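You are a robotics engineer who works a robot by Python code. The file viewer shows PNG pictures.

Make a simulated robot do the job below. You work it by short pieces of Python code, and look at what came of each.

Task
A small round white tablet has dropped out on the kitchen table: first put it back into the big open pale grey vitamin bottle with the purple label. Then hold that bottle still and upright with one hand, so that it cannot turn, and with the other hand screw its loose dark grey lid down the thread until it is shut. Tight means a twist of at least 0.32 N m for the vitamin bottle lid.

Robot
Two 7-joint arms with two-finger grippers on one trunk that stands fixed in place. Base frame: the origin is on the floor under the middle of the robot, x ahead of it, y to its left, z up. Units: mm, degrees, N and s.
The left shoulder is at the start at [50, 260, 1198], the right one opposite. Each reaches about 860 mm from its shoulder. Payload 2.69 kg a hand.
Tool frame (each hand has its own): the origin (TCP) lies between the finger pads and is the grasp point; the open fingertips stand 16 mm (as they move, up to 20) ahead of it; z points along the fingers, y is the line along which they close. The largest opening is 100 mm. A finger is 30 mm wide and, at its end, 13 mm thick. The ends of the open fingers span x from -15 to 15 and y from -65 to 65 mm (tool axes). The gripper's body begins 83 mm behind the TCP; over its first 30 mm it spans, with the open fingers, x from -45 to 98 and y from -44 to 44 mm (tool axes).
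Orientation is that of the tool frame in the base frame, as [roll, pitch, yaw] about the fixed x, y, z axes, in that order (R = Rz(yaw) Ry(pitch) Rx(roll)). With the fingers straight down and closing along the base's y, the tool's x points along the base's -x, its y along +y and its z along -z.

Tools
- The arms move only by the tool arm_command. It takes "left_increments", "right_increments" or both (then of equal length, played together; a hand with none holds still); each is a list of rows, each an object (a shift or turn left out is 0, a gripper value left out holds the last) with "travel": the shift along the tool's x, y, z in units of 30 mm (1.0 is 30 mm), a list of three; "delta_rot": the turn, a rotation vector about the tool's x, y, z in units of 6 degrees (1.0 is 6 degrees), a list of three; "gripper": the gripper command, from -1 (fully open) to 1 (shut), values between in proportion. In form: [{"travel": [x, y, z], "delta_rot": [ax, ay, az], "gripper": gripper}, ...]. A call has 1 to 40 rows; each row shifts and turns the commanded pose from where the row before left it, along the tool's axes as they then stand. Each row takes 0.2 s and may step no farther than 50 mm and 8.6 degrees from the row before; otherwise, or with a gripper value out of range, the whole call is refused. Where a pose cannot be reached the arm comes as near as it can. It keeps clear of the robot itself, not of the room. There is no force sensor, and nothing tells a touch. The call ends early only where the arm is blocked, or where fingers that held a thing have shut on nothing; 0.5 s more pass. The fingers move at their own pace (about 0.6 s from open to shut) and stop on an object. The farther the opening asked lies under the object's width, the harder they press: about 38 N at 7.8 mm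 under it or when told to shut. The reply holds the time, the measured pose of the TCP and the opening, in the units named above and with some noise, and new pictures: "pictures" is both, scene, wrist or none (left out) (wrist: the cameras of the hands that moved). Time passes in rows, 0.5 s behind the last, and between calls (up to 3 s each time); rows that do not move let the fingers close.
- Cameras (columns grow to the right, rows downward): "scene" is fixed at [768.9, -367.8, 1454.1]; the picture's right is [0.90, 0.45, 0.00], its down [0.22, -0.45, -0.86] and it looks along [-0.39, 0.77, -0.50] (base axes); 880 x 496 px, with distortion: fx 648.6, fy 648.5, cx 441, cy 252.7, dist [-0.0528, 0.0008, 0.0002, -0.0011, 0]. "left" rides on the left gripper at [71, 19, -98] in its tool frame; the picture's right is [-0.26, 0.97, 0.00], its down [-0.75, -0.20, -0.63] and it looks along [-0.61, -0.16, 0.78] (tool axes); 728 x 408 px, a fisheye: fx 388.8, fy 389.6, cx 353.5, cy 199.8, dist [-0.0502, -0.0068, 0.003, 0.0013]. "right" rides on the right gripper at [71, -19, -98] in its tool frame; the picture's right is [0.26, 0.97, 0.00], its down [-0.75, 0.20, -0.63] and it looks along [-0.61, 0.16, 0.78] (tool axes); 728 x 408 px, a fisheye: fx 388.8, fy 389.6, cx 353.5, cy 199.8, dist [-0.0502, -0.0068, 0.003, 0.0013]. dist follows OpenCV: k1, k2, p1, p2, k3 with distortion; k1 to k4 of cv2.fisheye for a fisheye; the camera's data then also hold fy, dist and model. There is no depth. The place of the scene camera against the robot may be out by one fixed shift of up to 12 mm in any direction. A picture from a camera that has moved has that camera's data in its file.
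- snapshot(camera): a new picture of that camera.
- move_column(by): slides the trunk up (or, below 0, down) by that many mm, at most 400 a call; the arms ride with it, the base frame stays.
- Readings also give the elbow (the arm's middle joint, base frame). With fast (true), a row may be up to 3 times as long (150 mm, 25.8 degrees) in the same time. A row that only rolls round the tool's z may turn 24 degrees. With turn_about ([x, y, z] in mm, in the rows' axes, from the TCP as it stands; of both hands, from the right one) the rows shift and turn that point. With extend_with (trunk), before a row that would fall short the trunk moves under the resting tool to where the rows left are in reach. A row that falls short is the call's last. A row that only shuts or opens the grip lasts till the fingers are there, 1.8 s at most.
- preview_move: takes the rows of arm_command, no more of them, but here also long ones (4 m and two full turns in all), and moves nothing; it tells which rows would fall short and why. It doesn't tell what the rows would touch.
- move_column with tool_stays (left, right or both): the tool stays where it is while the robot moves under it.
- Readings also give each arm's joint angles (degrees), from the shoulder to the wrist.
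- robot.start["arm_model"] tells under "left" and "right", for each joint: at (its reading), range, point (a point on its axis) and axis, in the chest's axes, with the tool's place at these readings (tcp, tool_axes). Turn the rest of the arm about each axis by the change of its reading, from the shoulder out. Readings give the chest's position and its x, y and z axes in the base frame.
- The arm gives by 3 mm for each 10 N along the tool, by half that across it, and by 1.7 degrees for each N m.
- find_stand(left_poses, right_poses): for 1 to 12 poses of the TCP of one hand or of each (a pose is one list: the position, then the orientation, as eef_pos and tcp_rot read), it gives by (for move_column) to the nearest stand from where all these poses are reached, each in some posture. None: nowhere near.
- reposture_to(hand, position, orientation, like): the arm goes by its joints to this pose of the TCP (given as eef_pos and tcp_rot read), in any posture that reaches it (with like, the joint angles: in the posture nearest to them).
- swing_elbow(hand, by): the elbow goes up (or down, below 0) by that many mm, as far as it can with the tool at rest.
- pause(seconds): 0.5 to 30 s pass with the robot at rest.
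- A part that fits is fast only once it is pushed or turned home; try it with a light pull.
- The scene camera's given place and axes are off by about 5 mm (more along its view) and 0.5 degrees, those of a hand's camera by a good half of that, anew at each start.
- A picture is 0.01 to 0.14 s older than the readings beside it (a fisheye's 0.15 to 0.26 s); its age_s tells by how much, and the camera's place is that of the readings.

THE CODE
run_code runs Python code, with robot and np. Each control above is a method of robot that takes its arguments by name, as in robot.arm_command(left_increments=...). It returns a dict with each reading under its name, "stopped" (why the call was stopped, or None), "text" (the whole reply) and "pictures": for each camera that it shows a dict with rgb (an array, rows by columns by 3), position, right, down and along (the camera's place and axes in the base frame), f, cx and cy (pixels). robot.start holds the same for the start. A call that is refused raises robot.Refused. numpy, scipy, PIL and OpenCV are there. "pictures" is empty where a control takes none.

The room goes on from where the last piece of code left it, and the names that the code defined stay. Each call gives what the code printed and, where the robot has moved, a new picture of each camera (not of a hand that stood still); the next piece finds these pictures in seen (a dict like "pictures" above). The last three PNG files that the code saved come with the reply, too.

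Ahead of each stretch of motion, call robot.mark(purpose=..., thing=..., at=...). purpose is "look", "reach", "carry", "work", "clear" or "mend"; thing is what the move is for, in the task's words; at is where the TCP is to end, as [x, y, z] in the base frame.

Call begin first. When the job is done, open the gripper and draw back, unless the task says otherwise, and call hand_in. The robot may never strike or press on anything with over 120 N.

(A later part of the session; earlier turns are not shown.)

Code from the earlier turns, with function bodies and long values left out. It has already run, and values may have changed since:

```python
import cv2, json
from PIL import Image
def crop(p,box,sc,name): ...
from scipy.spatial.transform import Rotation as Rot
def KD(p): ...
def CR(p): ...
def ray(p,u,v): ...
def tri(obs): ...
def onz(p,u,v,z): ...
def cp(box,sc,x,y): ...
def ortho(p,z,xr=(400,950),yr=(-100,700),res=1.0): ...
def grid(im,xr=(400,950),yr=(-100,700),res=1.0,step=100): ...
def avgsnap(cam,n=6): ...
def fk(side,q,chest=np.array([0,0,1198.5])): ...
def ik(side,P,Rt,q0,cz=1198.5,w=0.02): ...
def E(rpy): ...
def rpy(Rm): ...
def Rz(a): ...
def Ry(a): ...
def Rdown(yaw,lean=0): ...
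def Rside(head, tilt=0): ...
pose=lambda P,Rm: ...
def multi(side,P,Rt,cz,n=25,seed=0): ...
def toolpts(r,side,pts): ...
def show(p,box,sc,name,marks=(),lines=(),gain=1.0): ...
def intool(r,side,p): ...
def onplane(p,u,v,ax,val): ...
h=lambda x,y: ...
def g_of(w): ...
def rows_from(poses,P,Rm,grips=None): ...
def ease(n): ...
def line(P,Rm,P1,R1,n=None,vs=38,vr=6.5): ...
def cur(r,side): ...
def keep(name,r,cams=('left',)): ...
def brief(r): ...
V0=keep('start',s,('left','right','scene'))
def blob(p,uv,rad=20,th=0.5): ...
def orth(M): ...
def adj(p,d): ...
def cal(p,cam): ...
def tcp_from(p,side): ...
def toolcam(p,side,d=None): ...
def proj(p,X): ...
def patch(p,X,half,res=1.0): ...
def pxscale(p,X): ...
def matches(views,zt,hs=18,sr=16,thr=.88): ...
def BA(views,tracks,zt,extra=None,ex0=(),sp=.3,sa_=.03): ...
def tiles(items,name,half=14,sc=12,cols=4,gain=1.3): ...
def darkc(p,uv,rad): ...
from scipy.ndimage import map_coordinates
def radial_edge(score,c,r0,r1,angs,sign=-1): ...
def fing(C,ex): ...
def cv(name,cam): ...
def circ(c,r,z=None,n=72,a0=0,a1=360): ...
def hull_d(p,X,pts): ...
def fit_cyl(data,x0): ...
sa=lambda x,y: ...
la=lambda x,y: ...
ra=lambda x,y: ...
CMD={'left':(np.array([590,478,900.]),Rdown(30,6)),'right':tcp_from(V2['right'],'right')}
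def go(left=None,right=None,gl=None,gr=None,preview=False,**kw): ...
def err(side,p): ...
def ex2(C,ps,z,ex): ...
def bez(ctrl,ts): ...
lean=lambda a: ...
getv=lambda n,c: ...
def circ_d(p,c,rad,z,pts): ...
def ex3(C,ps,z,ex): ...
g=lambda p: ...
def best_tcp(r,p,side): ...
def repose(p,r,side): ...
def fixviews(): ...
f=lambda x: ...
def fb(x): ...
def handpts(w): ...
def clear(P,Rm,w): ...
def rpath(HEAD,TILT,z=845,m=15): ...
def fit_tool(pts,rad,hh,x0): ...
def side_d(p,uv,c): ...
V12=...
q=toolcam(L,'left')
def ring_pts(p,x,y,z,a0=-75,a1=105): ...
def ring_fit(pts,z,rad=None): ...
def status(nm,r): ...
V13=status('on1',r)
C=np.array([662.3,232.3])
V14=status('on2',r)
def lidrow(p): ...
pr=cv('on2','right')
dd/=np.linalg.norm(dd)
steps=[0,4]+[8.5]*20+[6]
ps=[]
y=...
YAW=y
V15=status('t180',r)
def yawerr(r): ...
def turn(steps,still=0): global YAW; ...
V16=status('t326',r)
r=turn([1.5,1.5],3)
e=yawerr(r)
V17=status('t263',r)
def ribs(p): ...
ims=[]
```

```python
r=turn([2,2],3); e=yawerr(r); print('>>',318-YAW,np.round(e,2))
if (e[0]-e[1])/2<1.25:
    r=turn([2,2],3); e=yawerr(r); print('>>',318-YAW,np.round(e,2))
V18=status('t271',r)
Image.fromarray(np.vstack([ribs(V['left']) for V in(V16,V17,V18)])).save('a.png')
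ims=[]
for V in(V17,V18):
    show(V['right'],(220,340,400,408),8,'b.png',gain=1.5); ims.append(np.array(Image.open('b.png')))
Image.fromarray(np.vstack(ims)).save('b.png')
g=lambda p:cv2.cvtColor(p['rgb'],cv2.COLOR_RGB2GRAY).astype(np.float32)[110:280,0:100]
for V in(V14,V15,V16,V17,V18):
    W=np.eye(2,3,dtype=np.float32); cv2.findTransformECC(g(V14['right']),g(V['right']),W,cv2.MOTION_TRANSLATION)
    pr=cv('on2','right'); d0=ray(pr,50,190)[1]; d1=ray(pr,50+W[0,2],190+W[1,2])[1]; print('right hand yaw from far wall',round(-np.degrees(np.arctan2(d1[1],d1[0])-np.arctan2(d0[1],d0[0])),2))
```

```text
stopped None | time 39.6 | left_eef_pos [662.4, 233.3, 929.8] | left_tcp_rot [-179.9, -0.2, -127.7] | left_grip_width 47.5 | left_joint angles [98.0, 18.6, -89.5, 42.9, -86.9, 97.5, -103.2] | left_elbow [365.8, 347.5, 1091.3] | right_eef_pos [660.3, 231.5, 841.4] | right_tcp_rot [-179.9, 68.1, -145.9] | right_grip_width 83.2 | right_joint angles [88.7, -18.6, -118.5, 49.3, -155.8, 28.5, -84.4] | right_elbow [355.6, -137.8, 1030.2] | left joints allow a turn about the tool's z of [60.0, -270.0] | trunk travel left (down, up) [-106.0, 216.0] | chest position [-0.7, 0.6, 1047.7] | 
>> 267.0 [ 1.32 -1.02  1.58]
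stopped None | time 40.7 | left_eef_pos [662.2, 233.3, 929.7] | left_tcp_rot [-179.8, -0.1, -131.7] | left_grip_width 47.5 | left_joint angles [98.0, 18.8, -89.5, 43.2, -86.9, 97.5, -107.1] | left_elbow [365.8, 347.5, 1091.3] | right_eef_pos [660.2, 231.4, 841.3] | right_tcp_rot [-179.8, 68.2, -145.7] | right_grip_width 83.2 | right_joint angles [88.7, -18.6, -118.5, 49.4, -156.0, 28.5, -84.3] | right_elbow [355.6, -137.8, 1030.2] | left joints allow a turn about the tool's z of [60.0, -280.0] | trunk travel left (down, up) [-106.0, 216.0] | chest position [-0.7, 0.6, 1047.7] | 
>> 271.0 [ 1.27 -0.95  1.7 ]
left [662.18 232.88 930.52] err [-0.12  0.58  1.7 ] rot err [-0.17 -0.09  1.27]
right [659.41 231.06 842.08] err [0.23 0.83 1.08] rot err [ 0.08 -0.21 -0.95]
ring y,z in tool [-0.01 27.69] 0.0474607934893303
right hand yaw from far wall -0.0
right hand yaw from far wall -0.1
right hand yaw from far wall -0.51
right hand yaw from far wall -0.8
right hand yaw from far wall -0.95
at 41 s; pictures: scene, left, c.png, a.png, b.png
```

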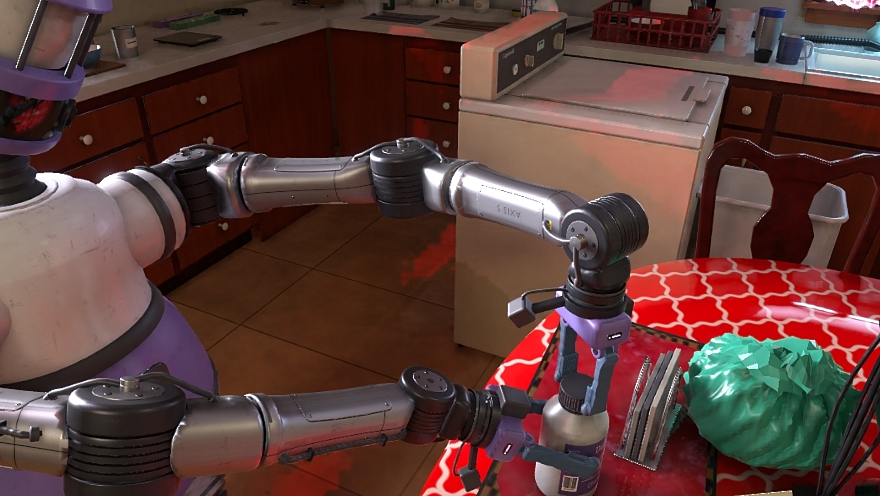

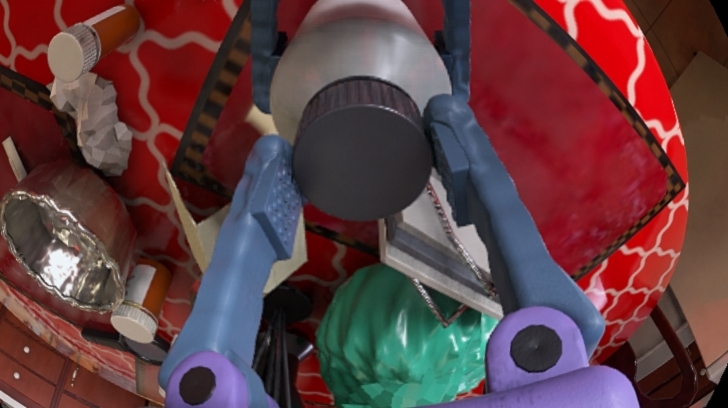

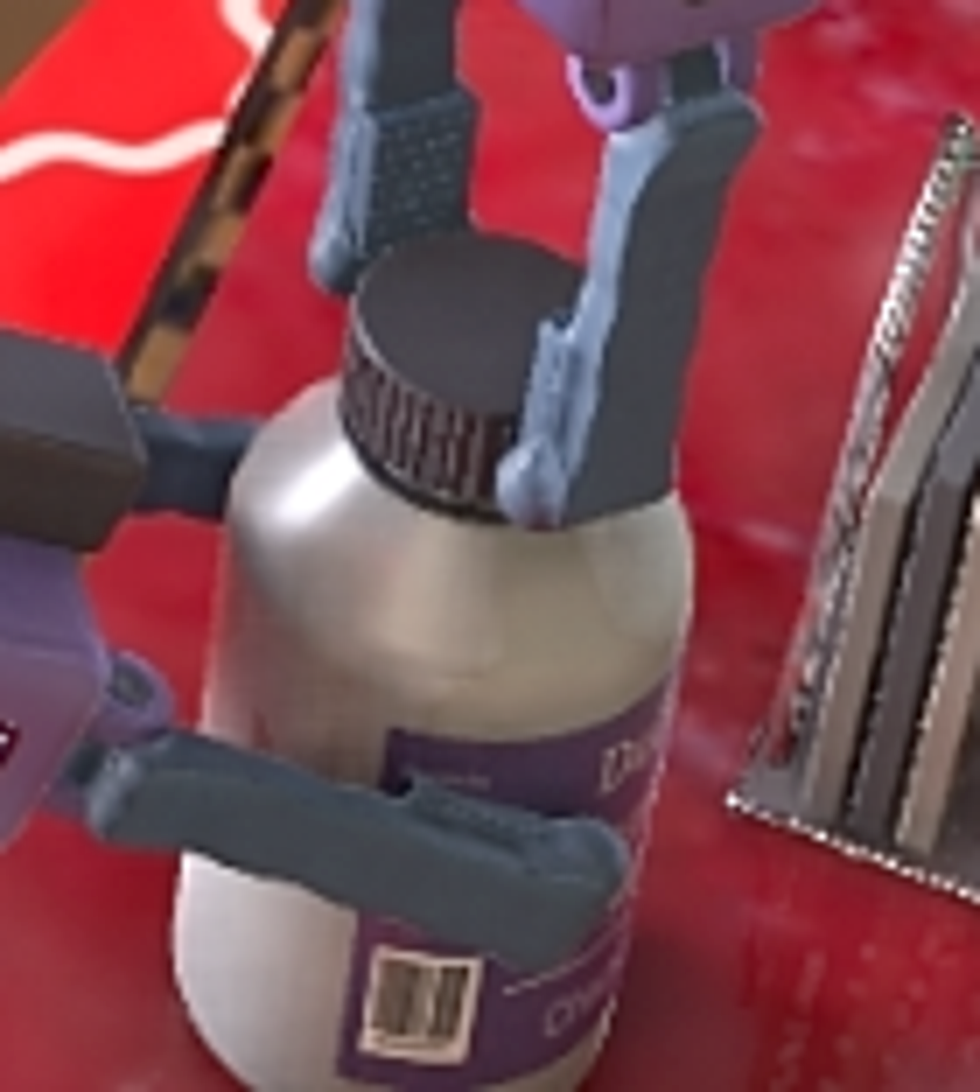

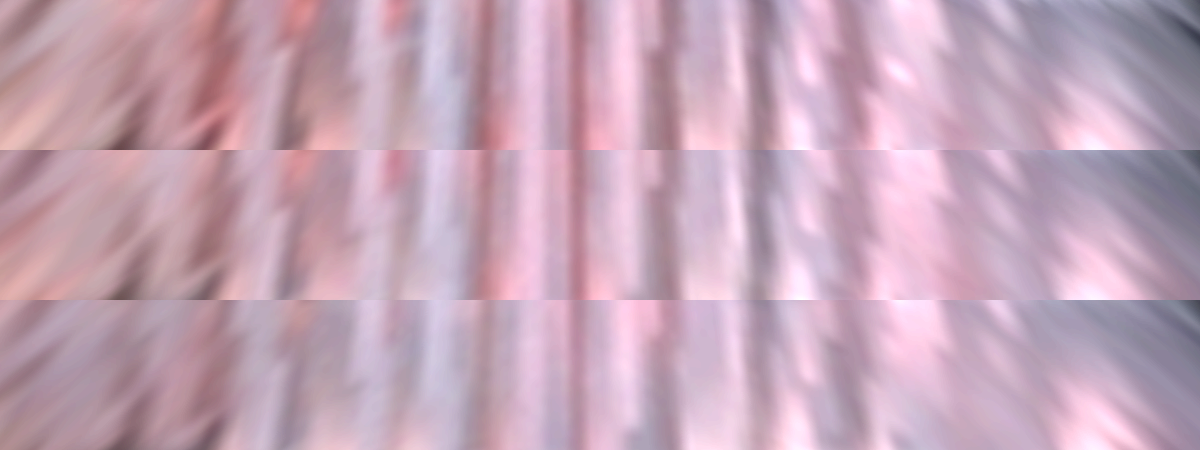

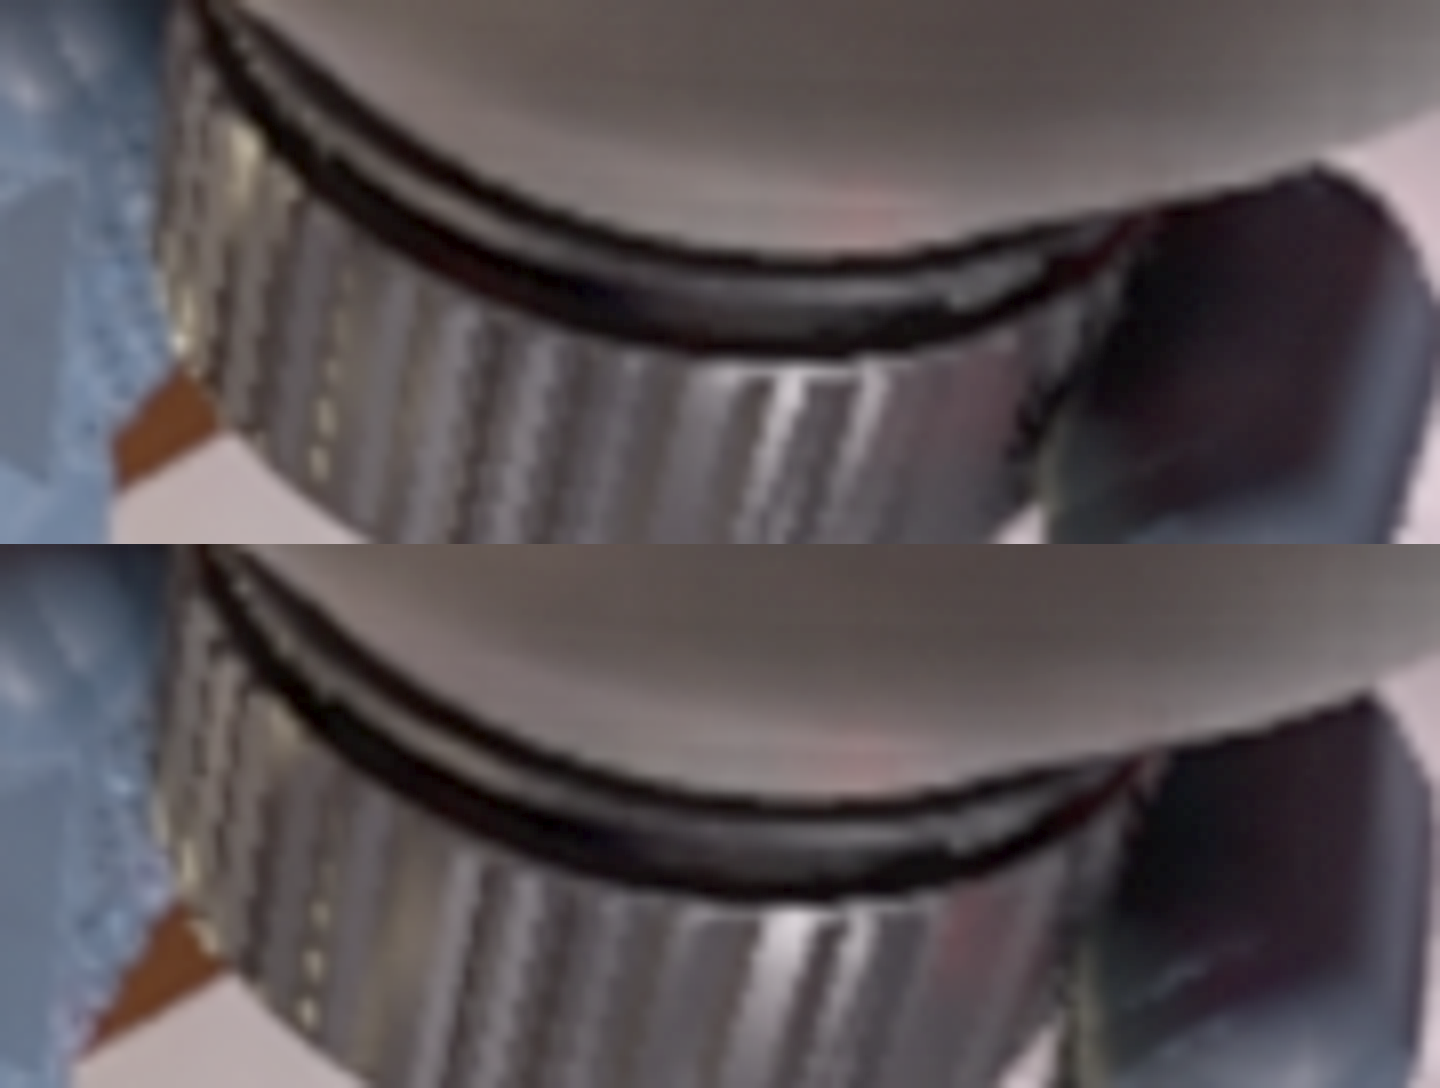

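```python
A,RE=CMD['left']; U=A+[-35,45,110]
robot.mark(purpose='clear',thing='lid',at=[float(x) for x in U])
pts=bez([A,A+[0,0,70],U],ease(6))
ps=[(A+[0,0,1],RE),(A+[0,0,1.5],RE)]+[(p,RE) for p in pts]
r=go(left=ps,gl=[g_of(72)]*2+[g_of(72),g_of(80),g_of(90),-1,-1,-1])
V19=keep('free',r,('left','scene','right')); fixviews()
ims=[]
for V in(V18,V19):
    show(V['right'],(220,340,400,408),8,'b.png',gain=1.5); ims.append(np.array(Image.open('b.png')))
Image.fromarray(np.vstack(ims)).save('b.png'); show(V19['scene'],(510,340,650,496),7,'c.png',gain=1.2)
W=np.eye(2,3,dtype=np.float32); cv2.findTransformECC(g(V14['right']),g(V19['right']),W,cv2.MOTION_TRANSLATION); print(W[:,2])
```

```text
stopped None | time 43.2 | left_eef_pos [627.9, 278.1, 1038.7] | left_tcp_rot [-179.7, 0.1, -133.0] | left_grip_width 99.9 | left_joint angles [107.6, 25.6, -87.1, 48.4, -84.7, 108.1, -108.9] | left_elbow [341.0, 385.1, 1140.2] | right_eef_pos [660.2, 231.1, 841.3] | right_tcp_rot [-179.7, 68.3, -144.9] | right_grip_width 83.2 | right_joint angles [88.8, -18.1, -118.5, 49.7, -156.4, 27.5, -84.3] | right_elbow [358.4, -142.1, 1031.5] | left joints allow a turn about the tool's z of [60.0, -280.0] | trunk travel left (down, up) [-106.0, 216.0] | chest position [-0.5, 0.6, 1047.7] | 
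[0.15 0.44]
at 43 s; pictures: scene, left, b.png, c.png
```

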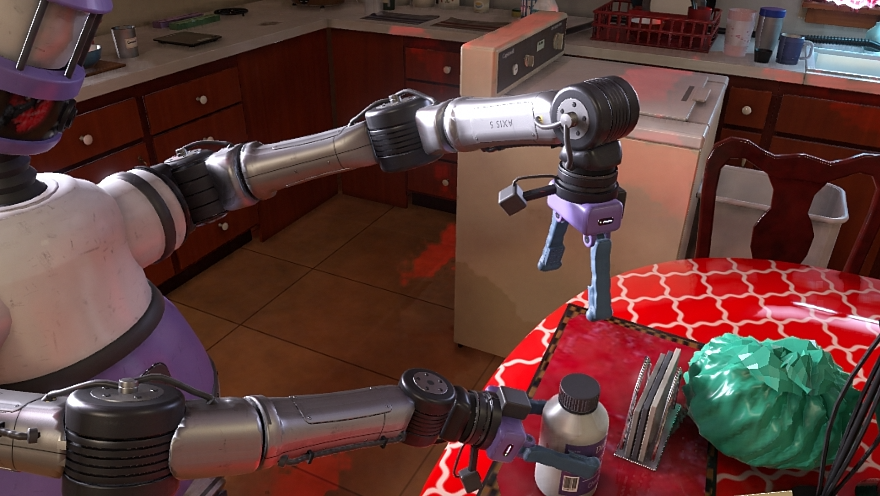

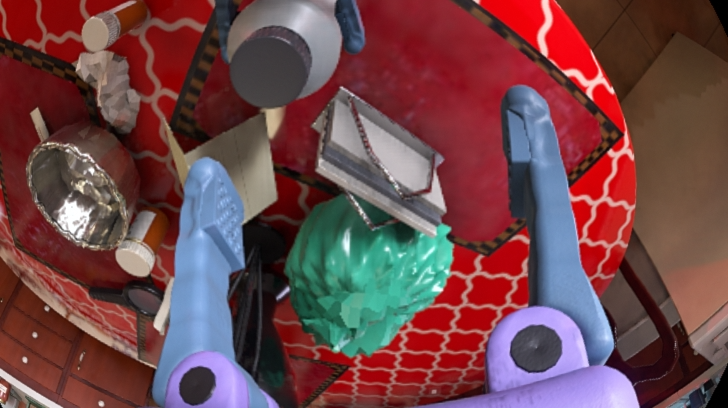

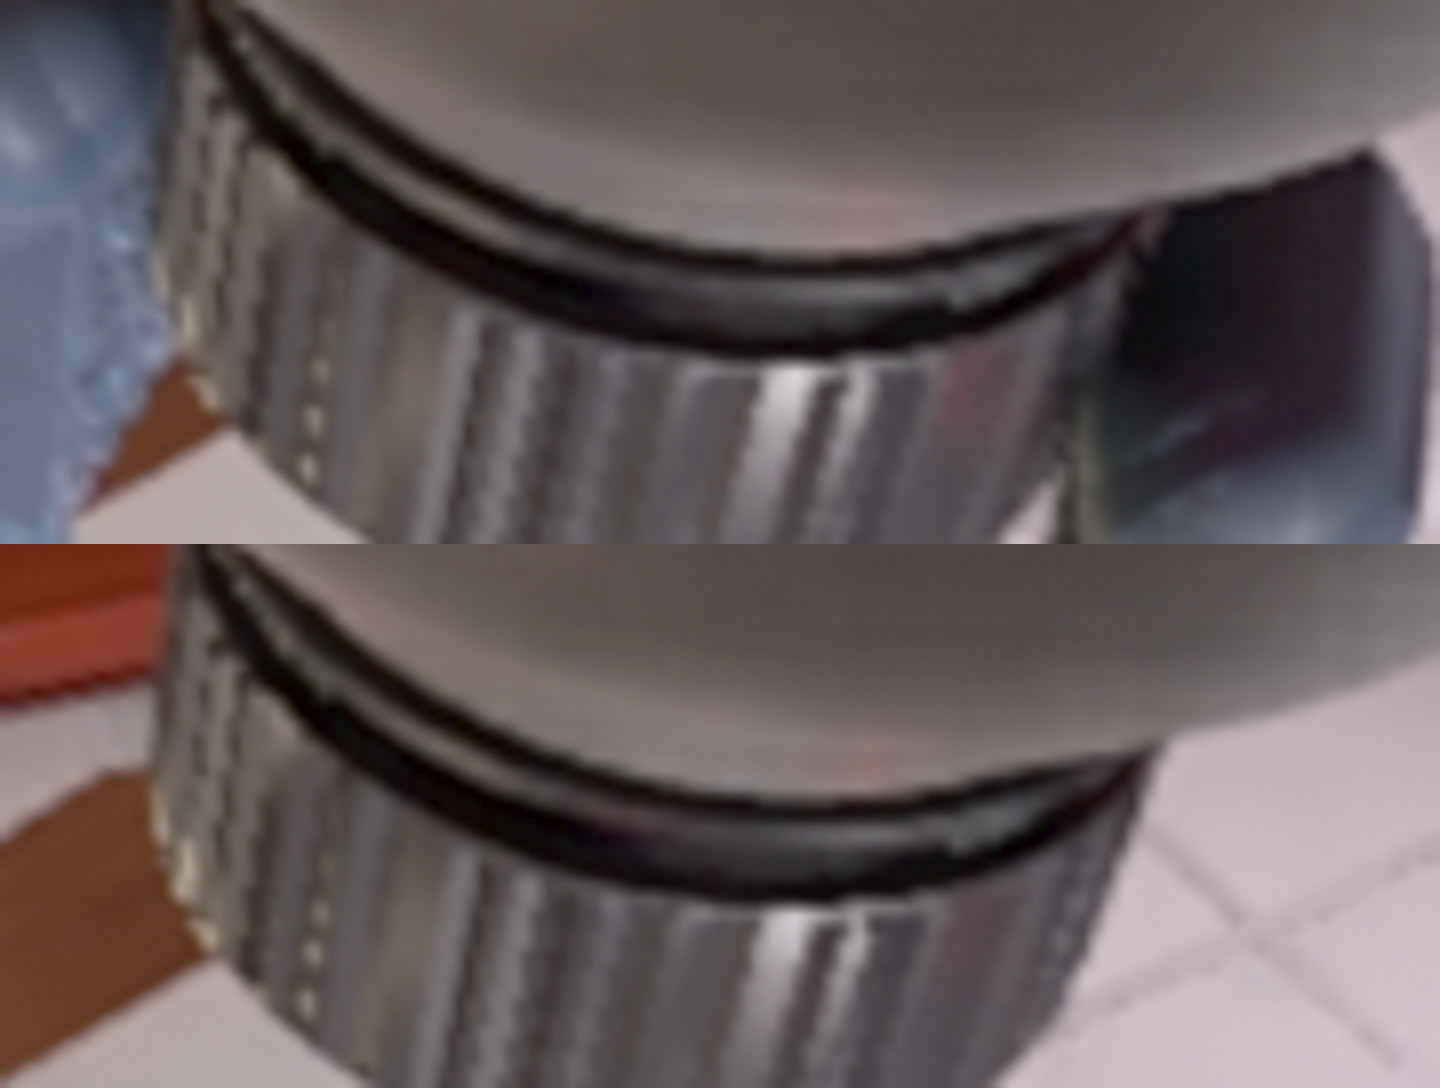

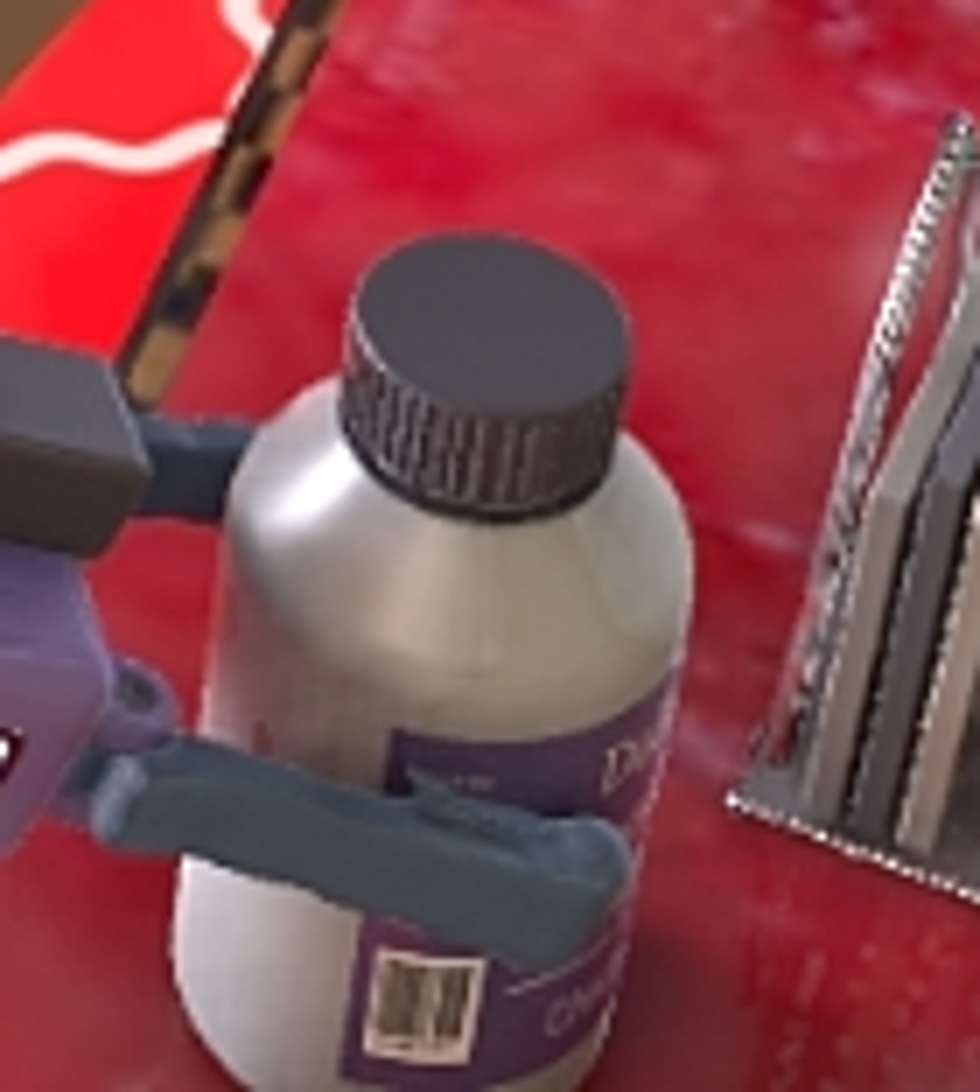

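```python
A,RR=CMD['right']; U=A-RR[:,2]*125
robot.mark(purpose='clear',thing='vitamin bottle',at=[float(x) for x in U])
r=go(right=[(A,RR)]+line(A,RR,U,RR,n=6),gr=[-1]*7)
if r:
    V20=keep('end',r,('left','scene','right'))
    a=np.array(Image.fromarray(V0['scene']['rgb']).crop((480,290,880,496)).resize((1200,618),Image.BICUBIC)); b_=np.array(Image.fromarray(V20['scene']['rgb']).crop((480,290,880,496)).resize((1200,618),Image.BICUBIC))
    Image.fromarray(np.vstack([a,b_])).save('a.png'); show(V20['left'],(0,0,728,408),2,'b.png')
```

```text
stopped None | time 45.2 | left_eef_pos [628.0, 277.9, 1038.5] | left_tcp_rot [-179.8, 0.1, -133.0] | left_grip_width 99.9 | left_joint angles [107.6, 25.4, -87.1, 48.2, -84.7, 108.2, -109.0] | left_elbow [341.0, 385.1, 1140.2] | right_eef_pos [563.2, 163.5, 888.5] | right_tcp_rot [-179.8, 68.3, -144.9] | right_grip_width 100.0 | right_joint angles [99.6, -0.8, -114.7, 91.1, -162.1, 48.2, -75.8] | right_elbow [376.3, -236.7, 1094.9] | right joints allow a turn about the tool's z of [270.0, -140.0] | trunk travel left (down, up) [-106.0, 216.0] | chest position [-0.5, 0.5, 1047.7] |
at 45 s; pictures: scene, right, a.png, b.png
```

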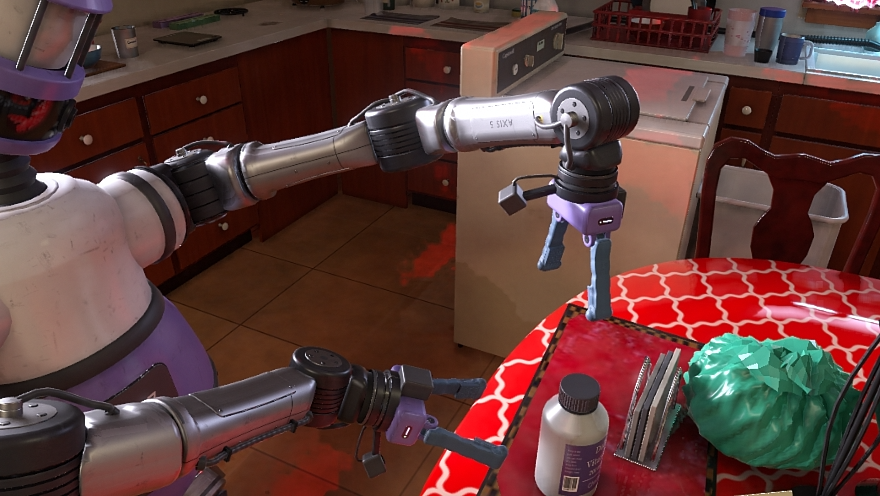

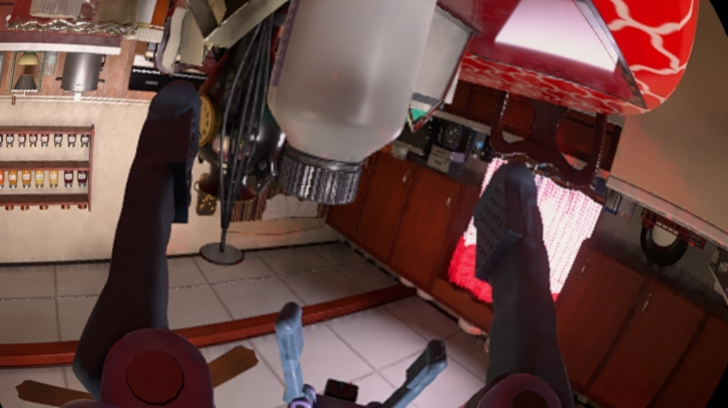

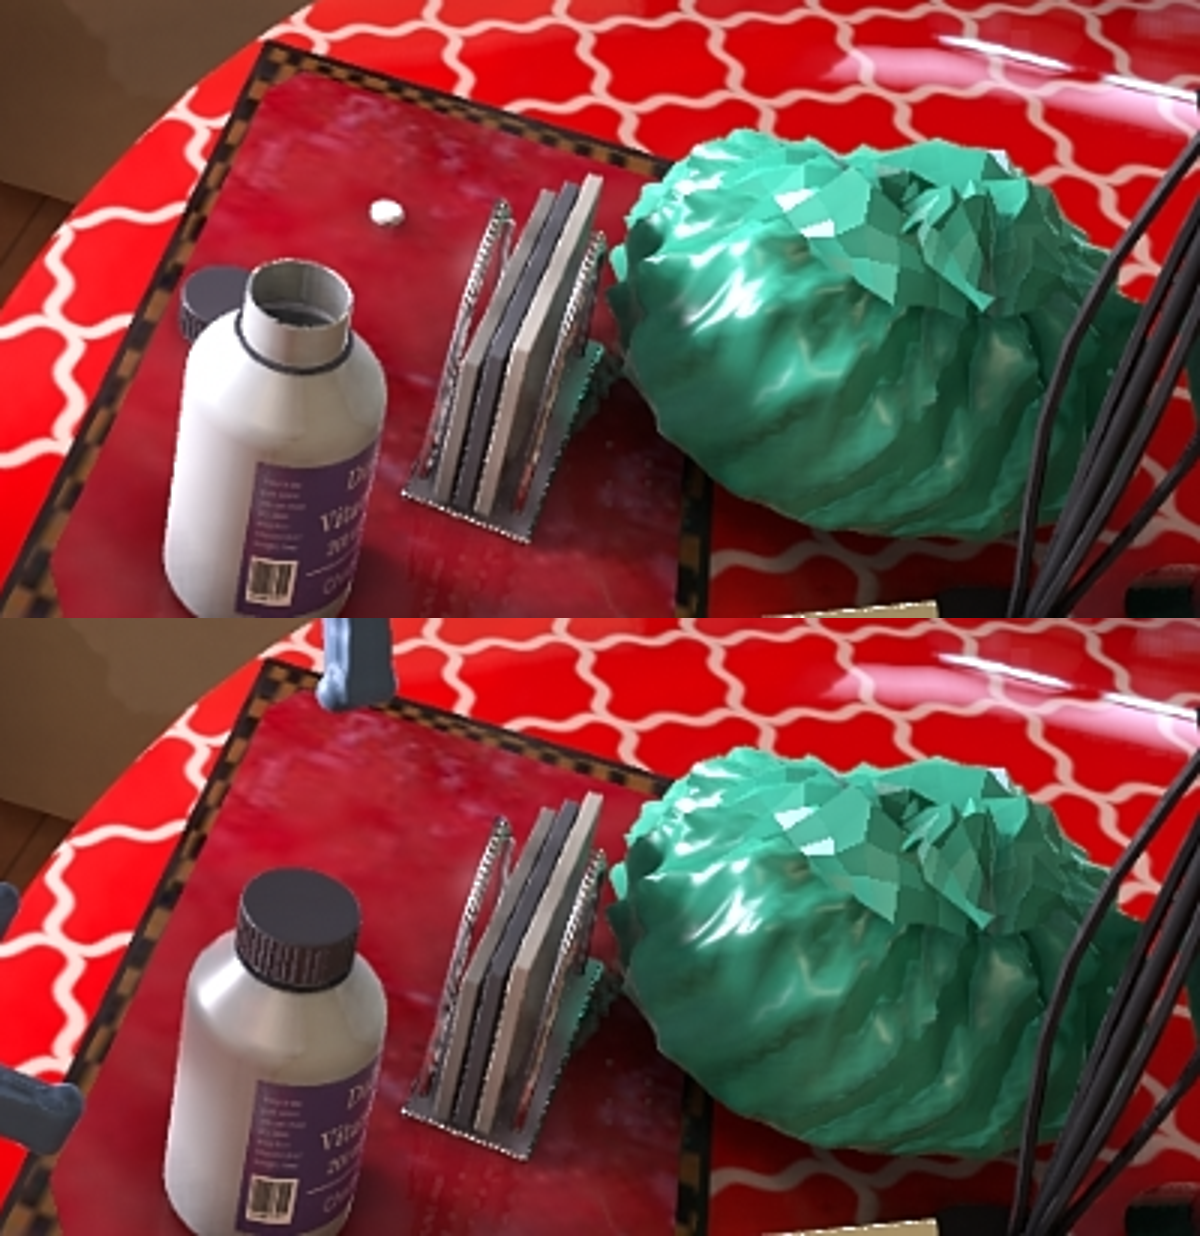

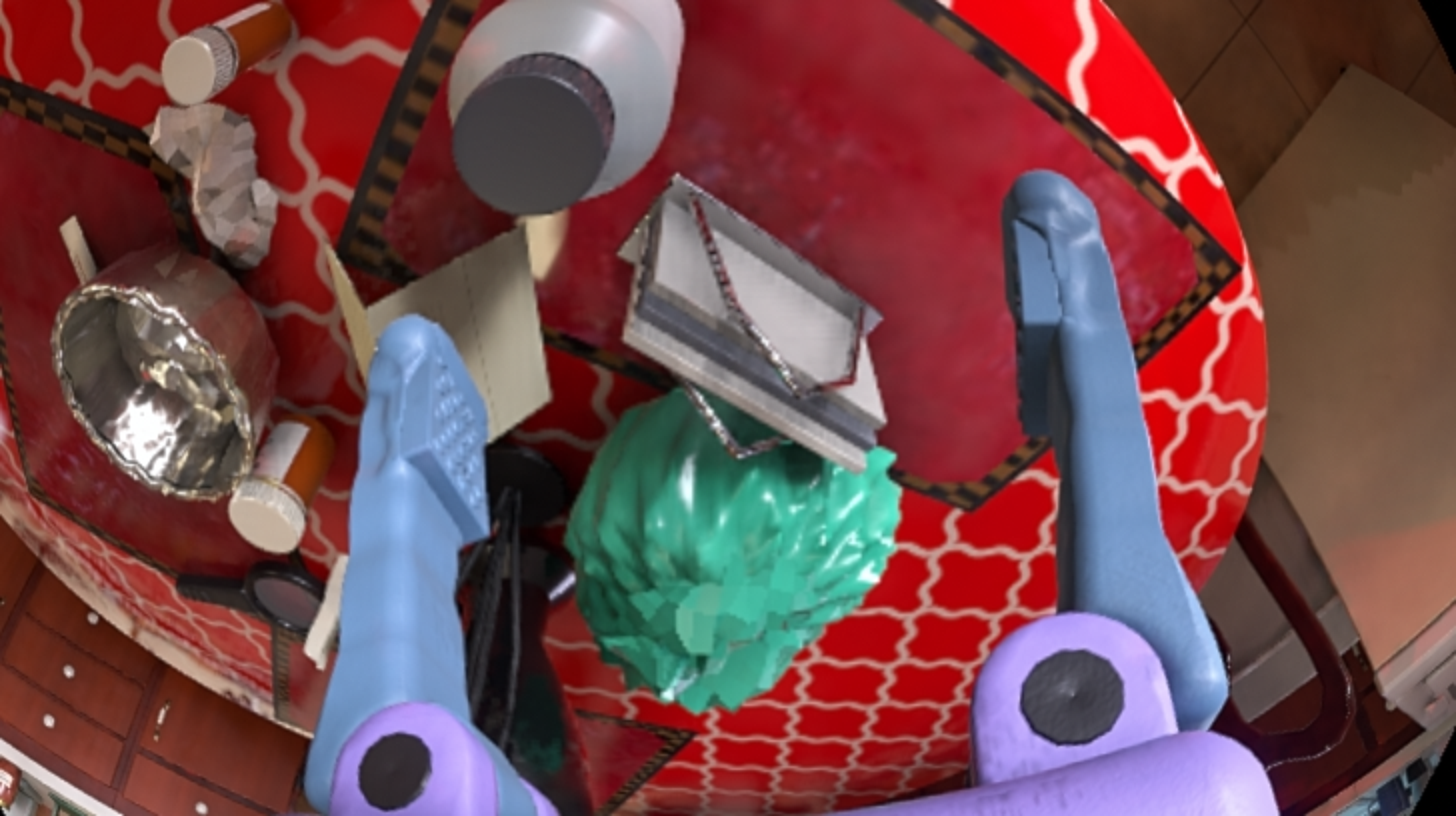

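Request:
hand_in()

```text
Handed in.
```

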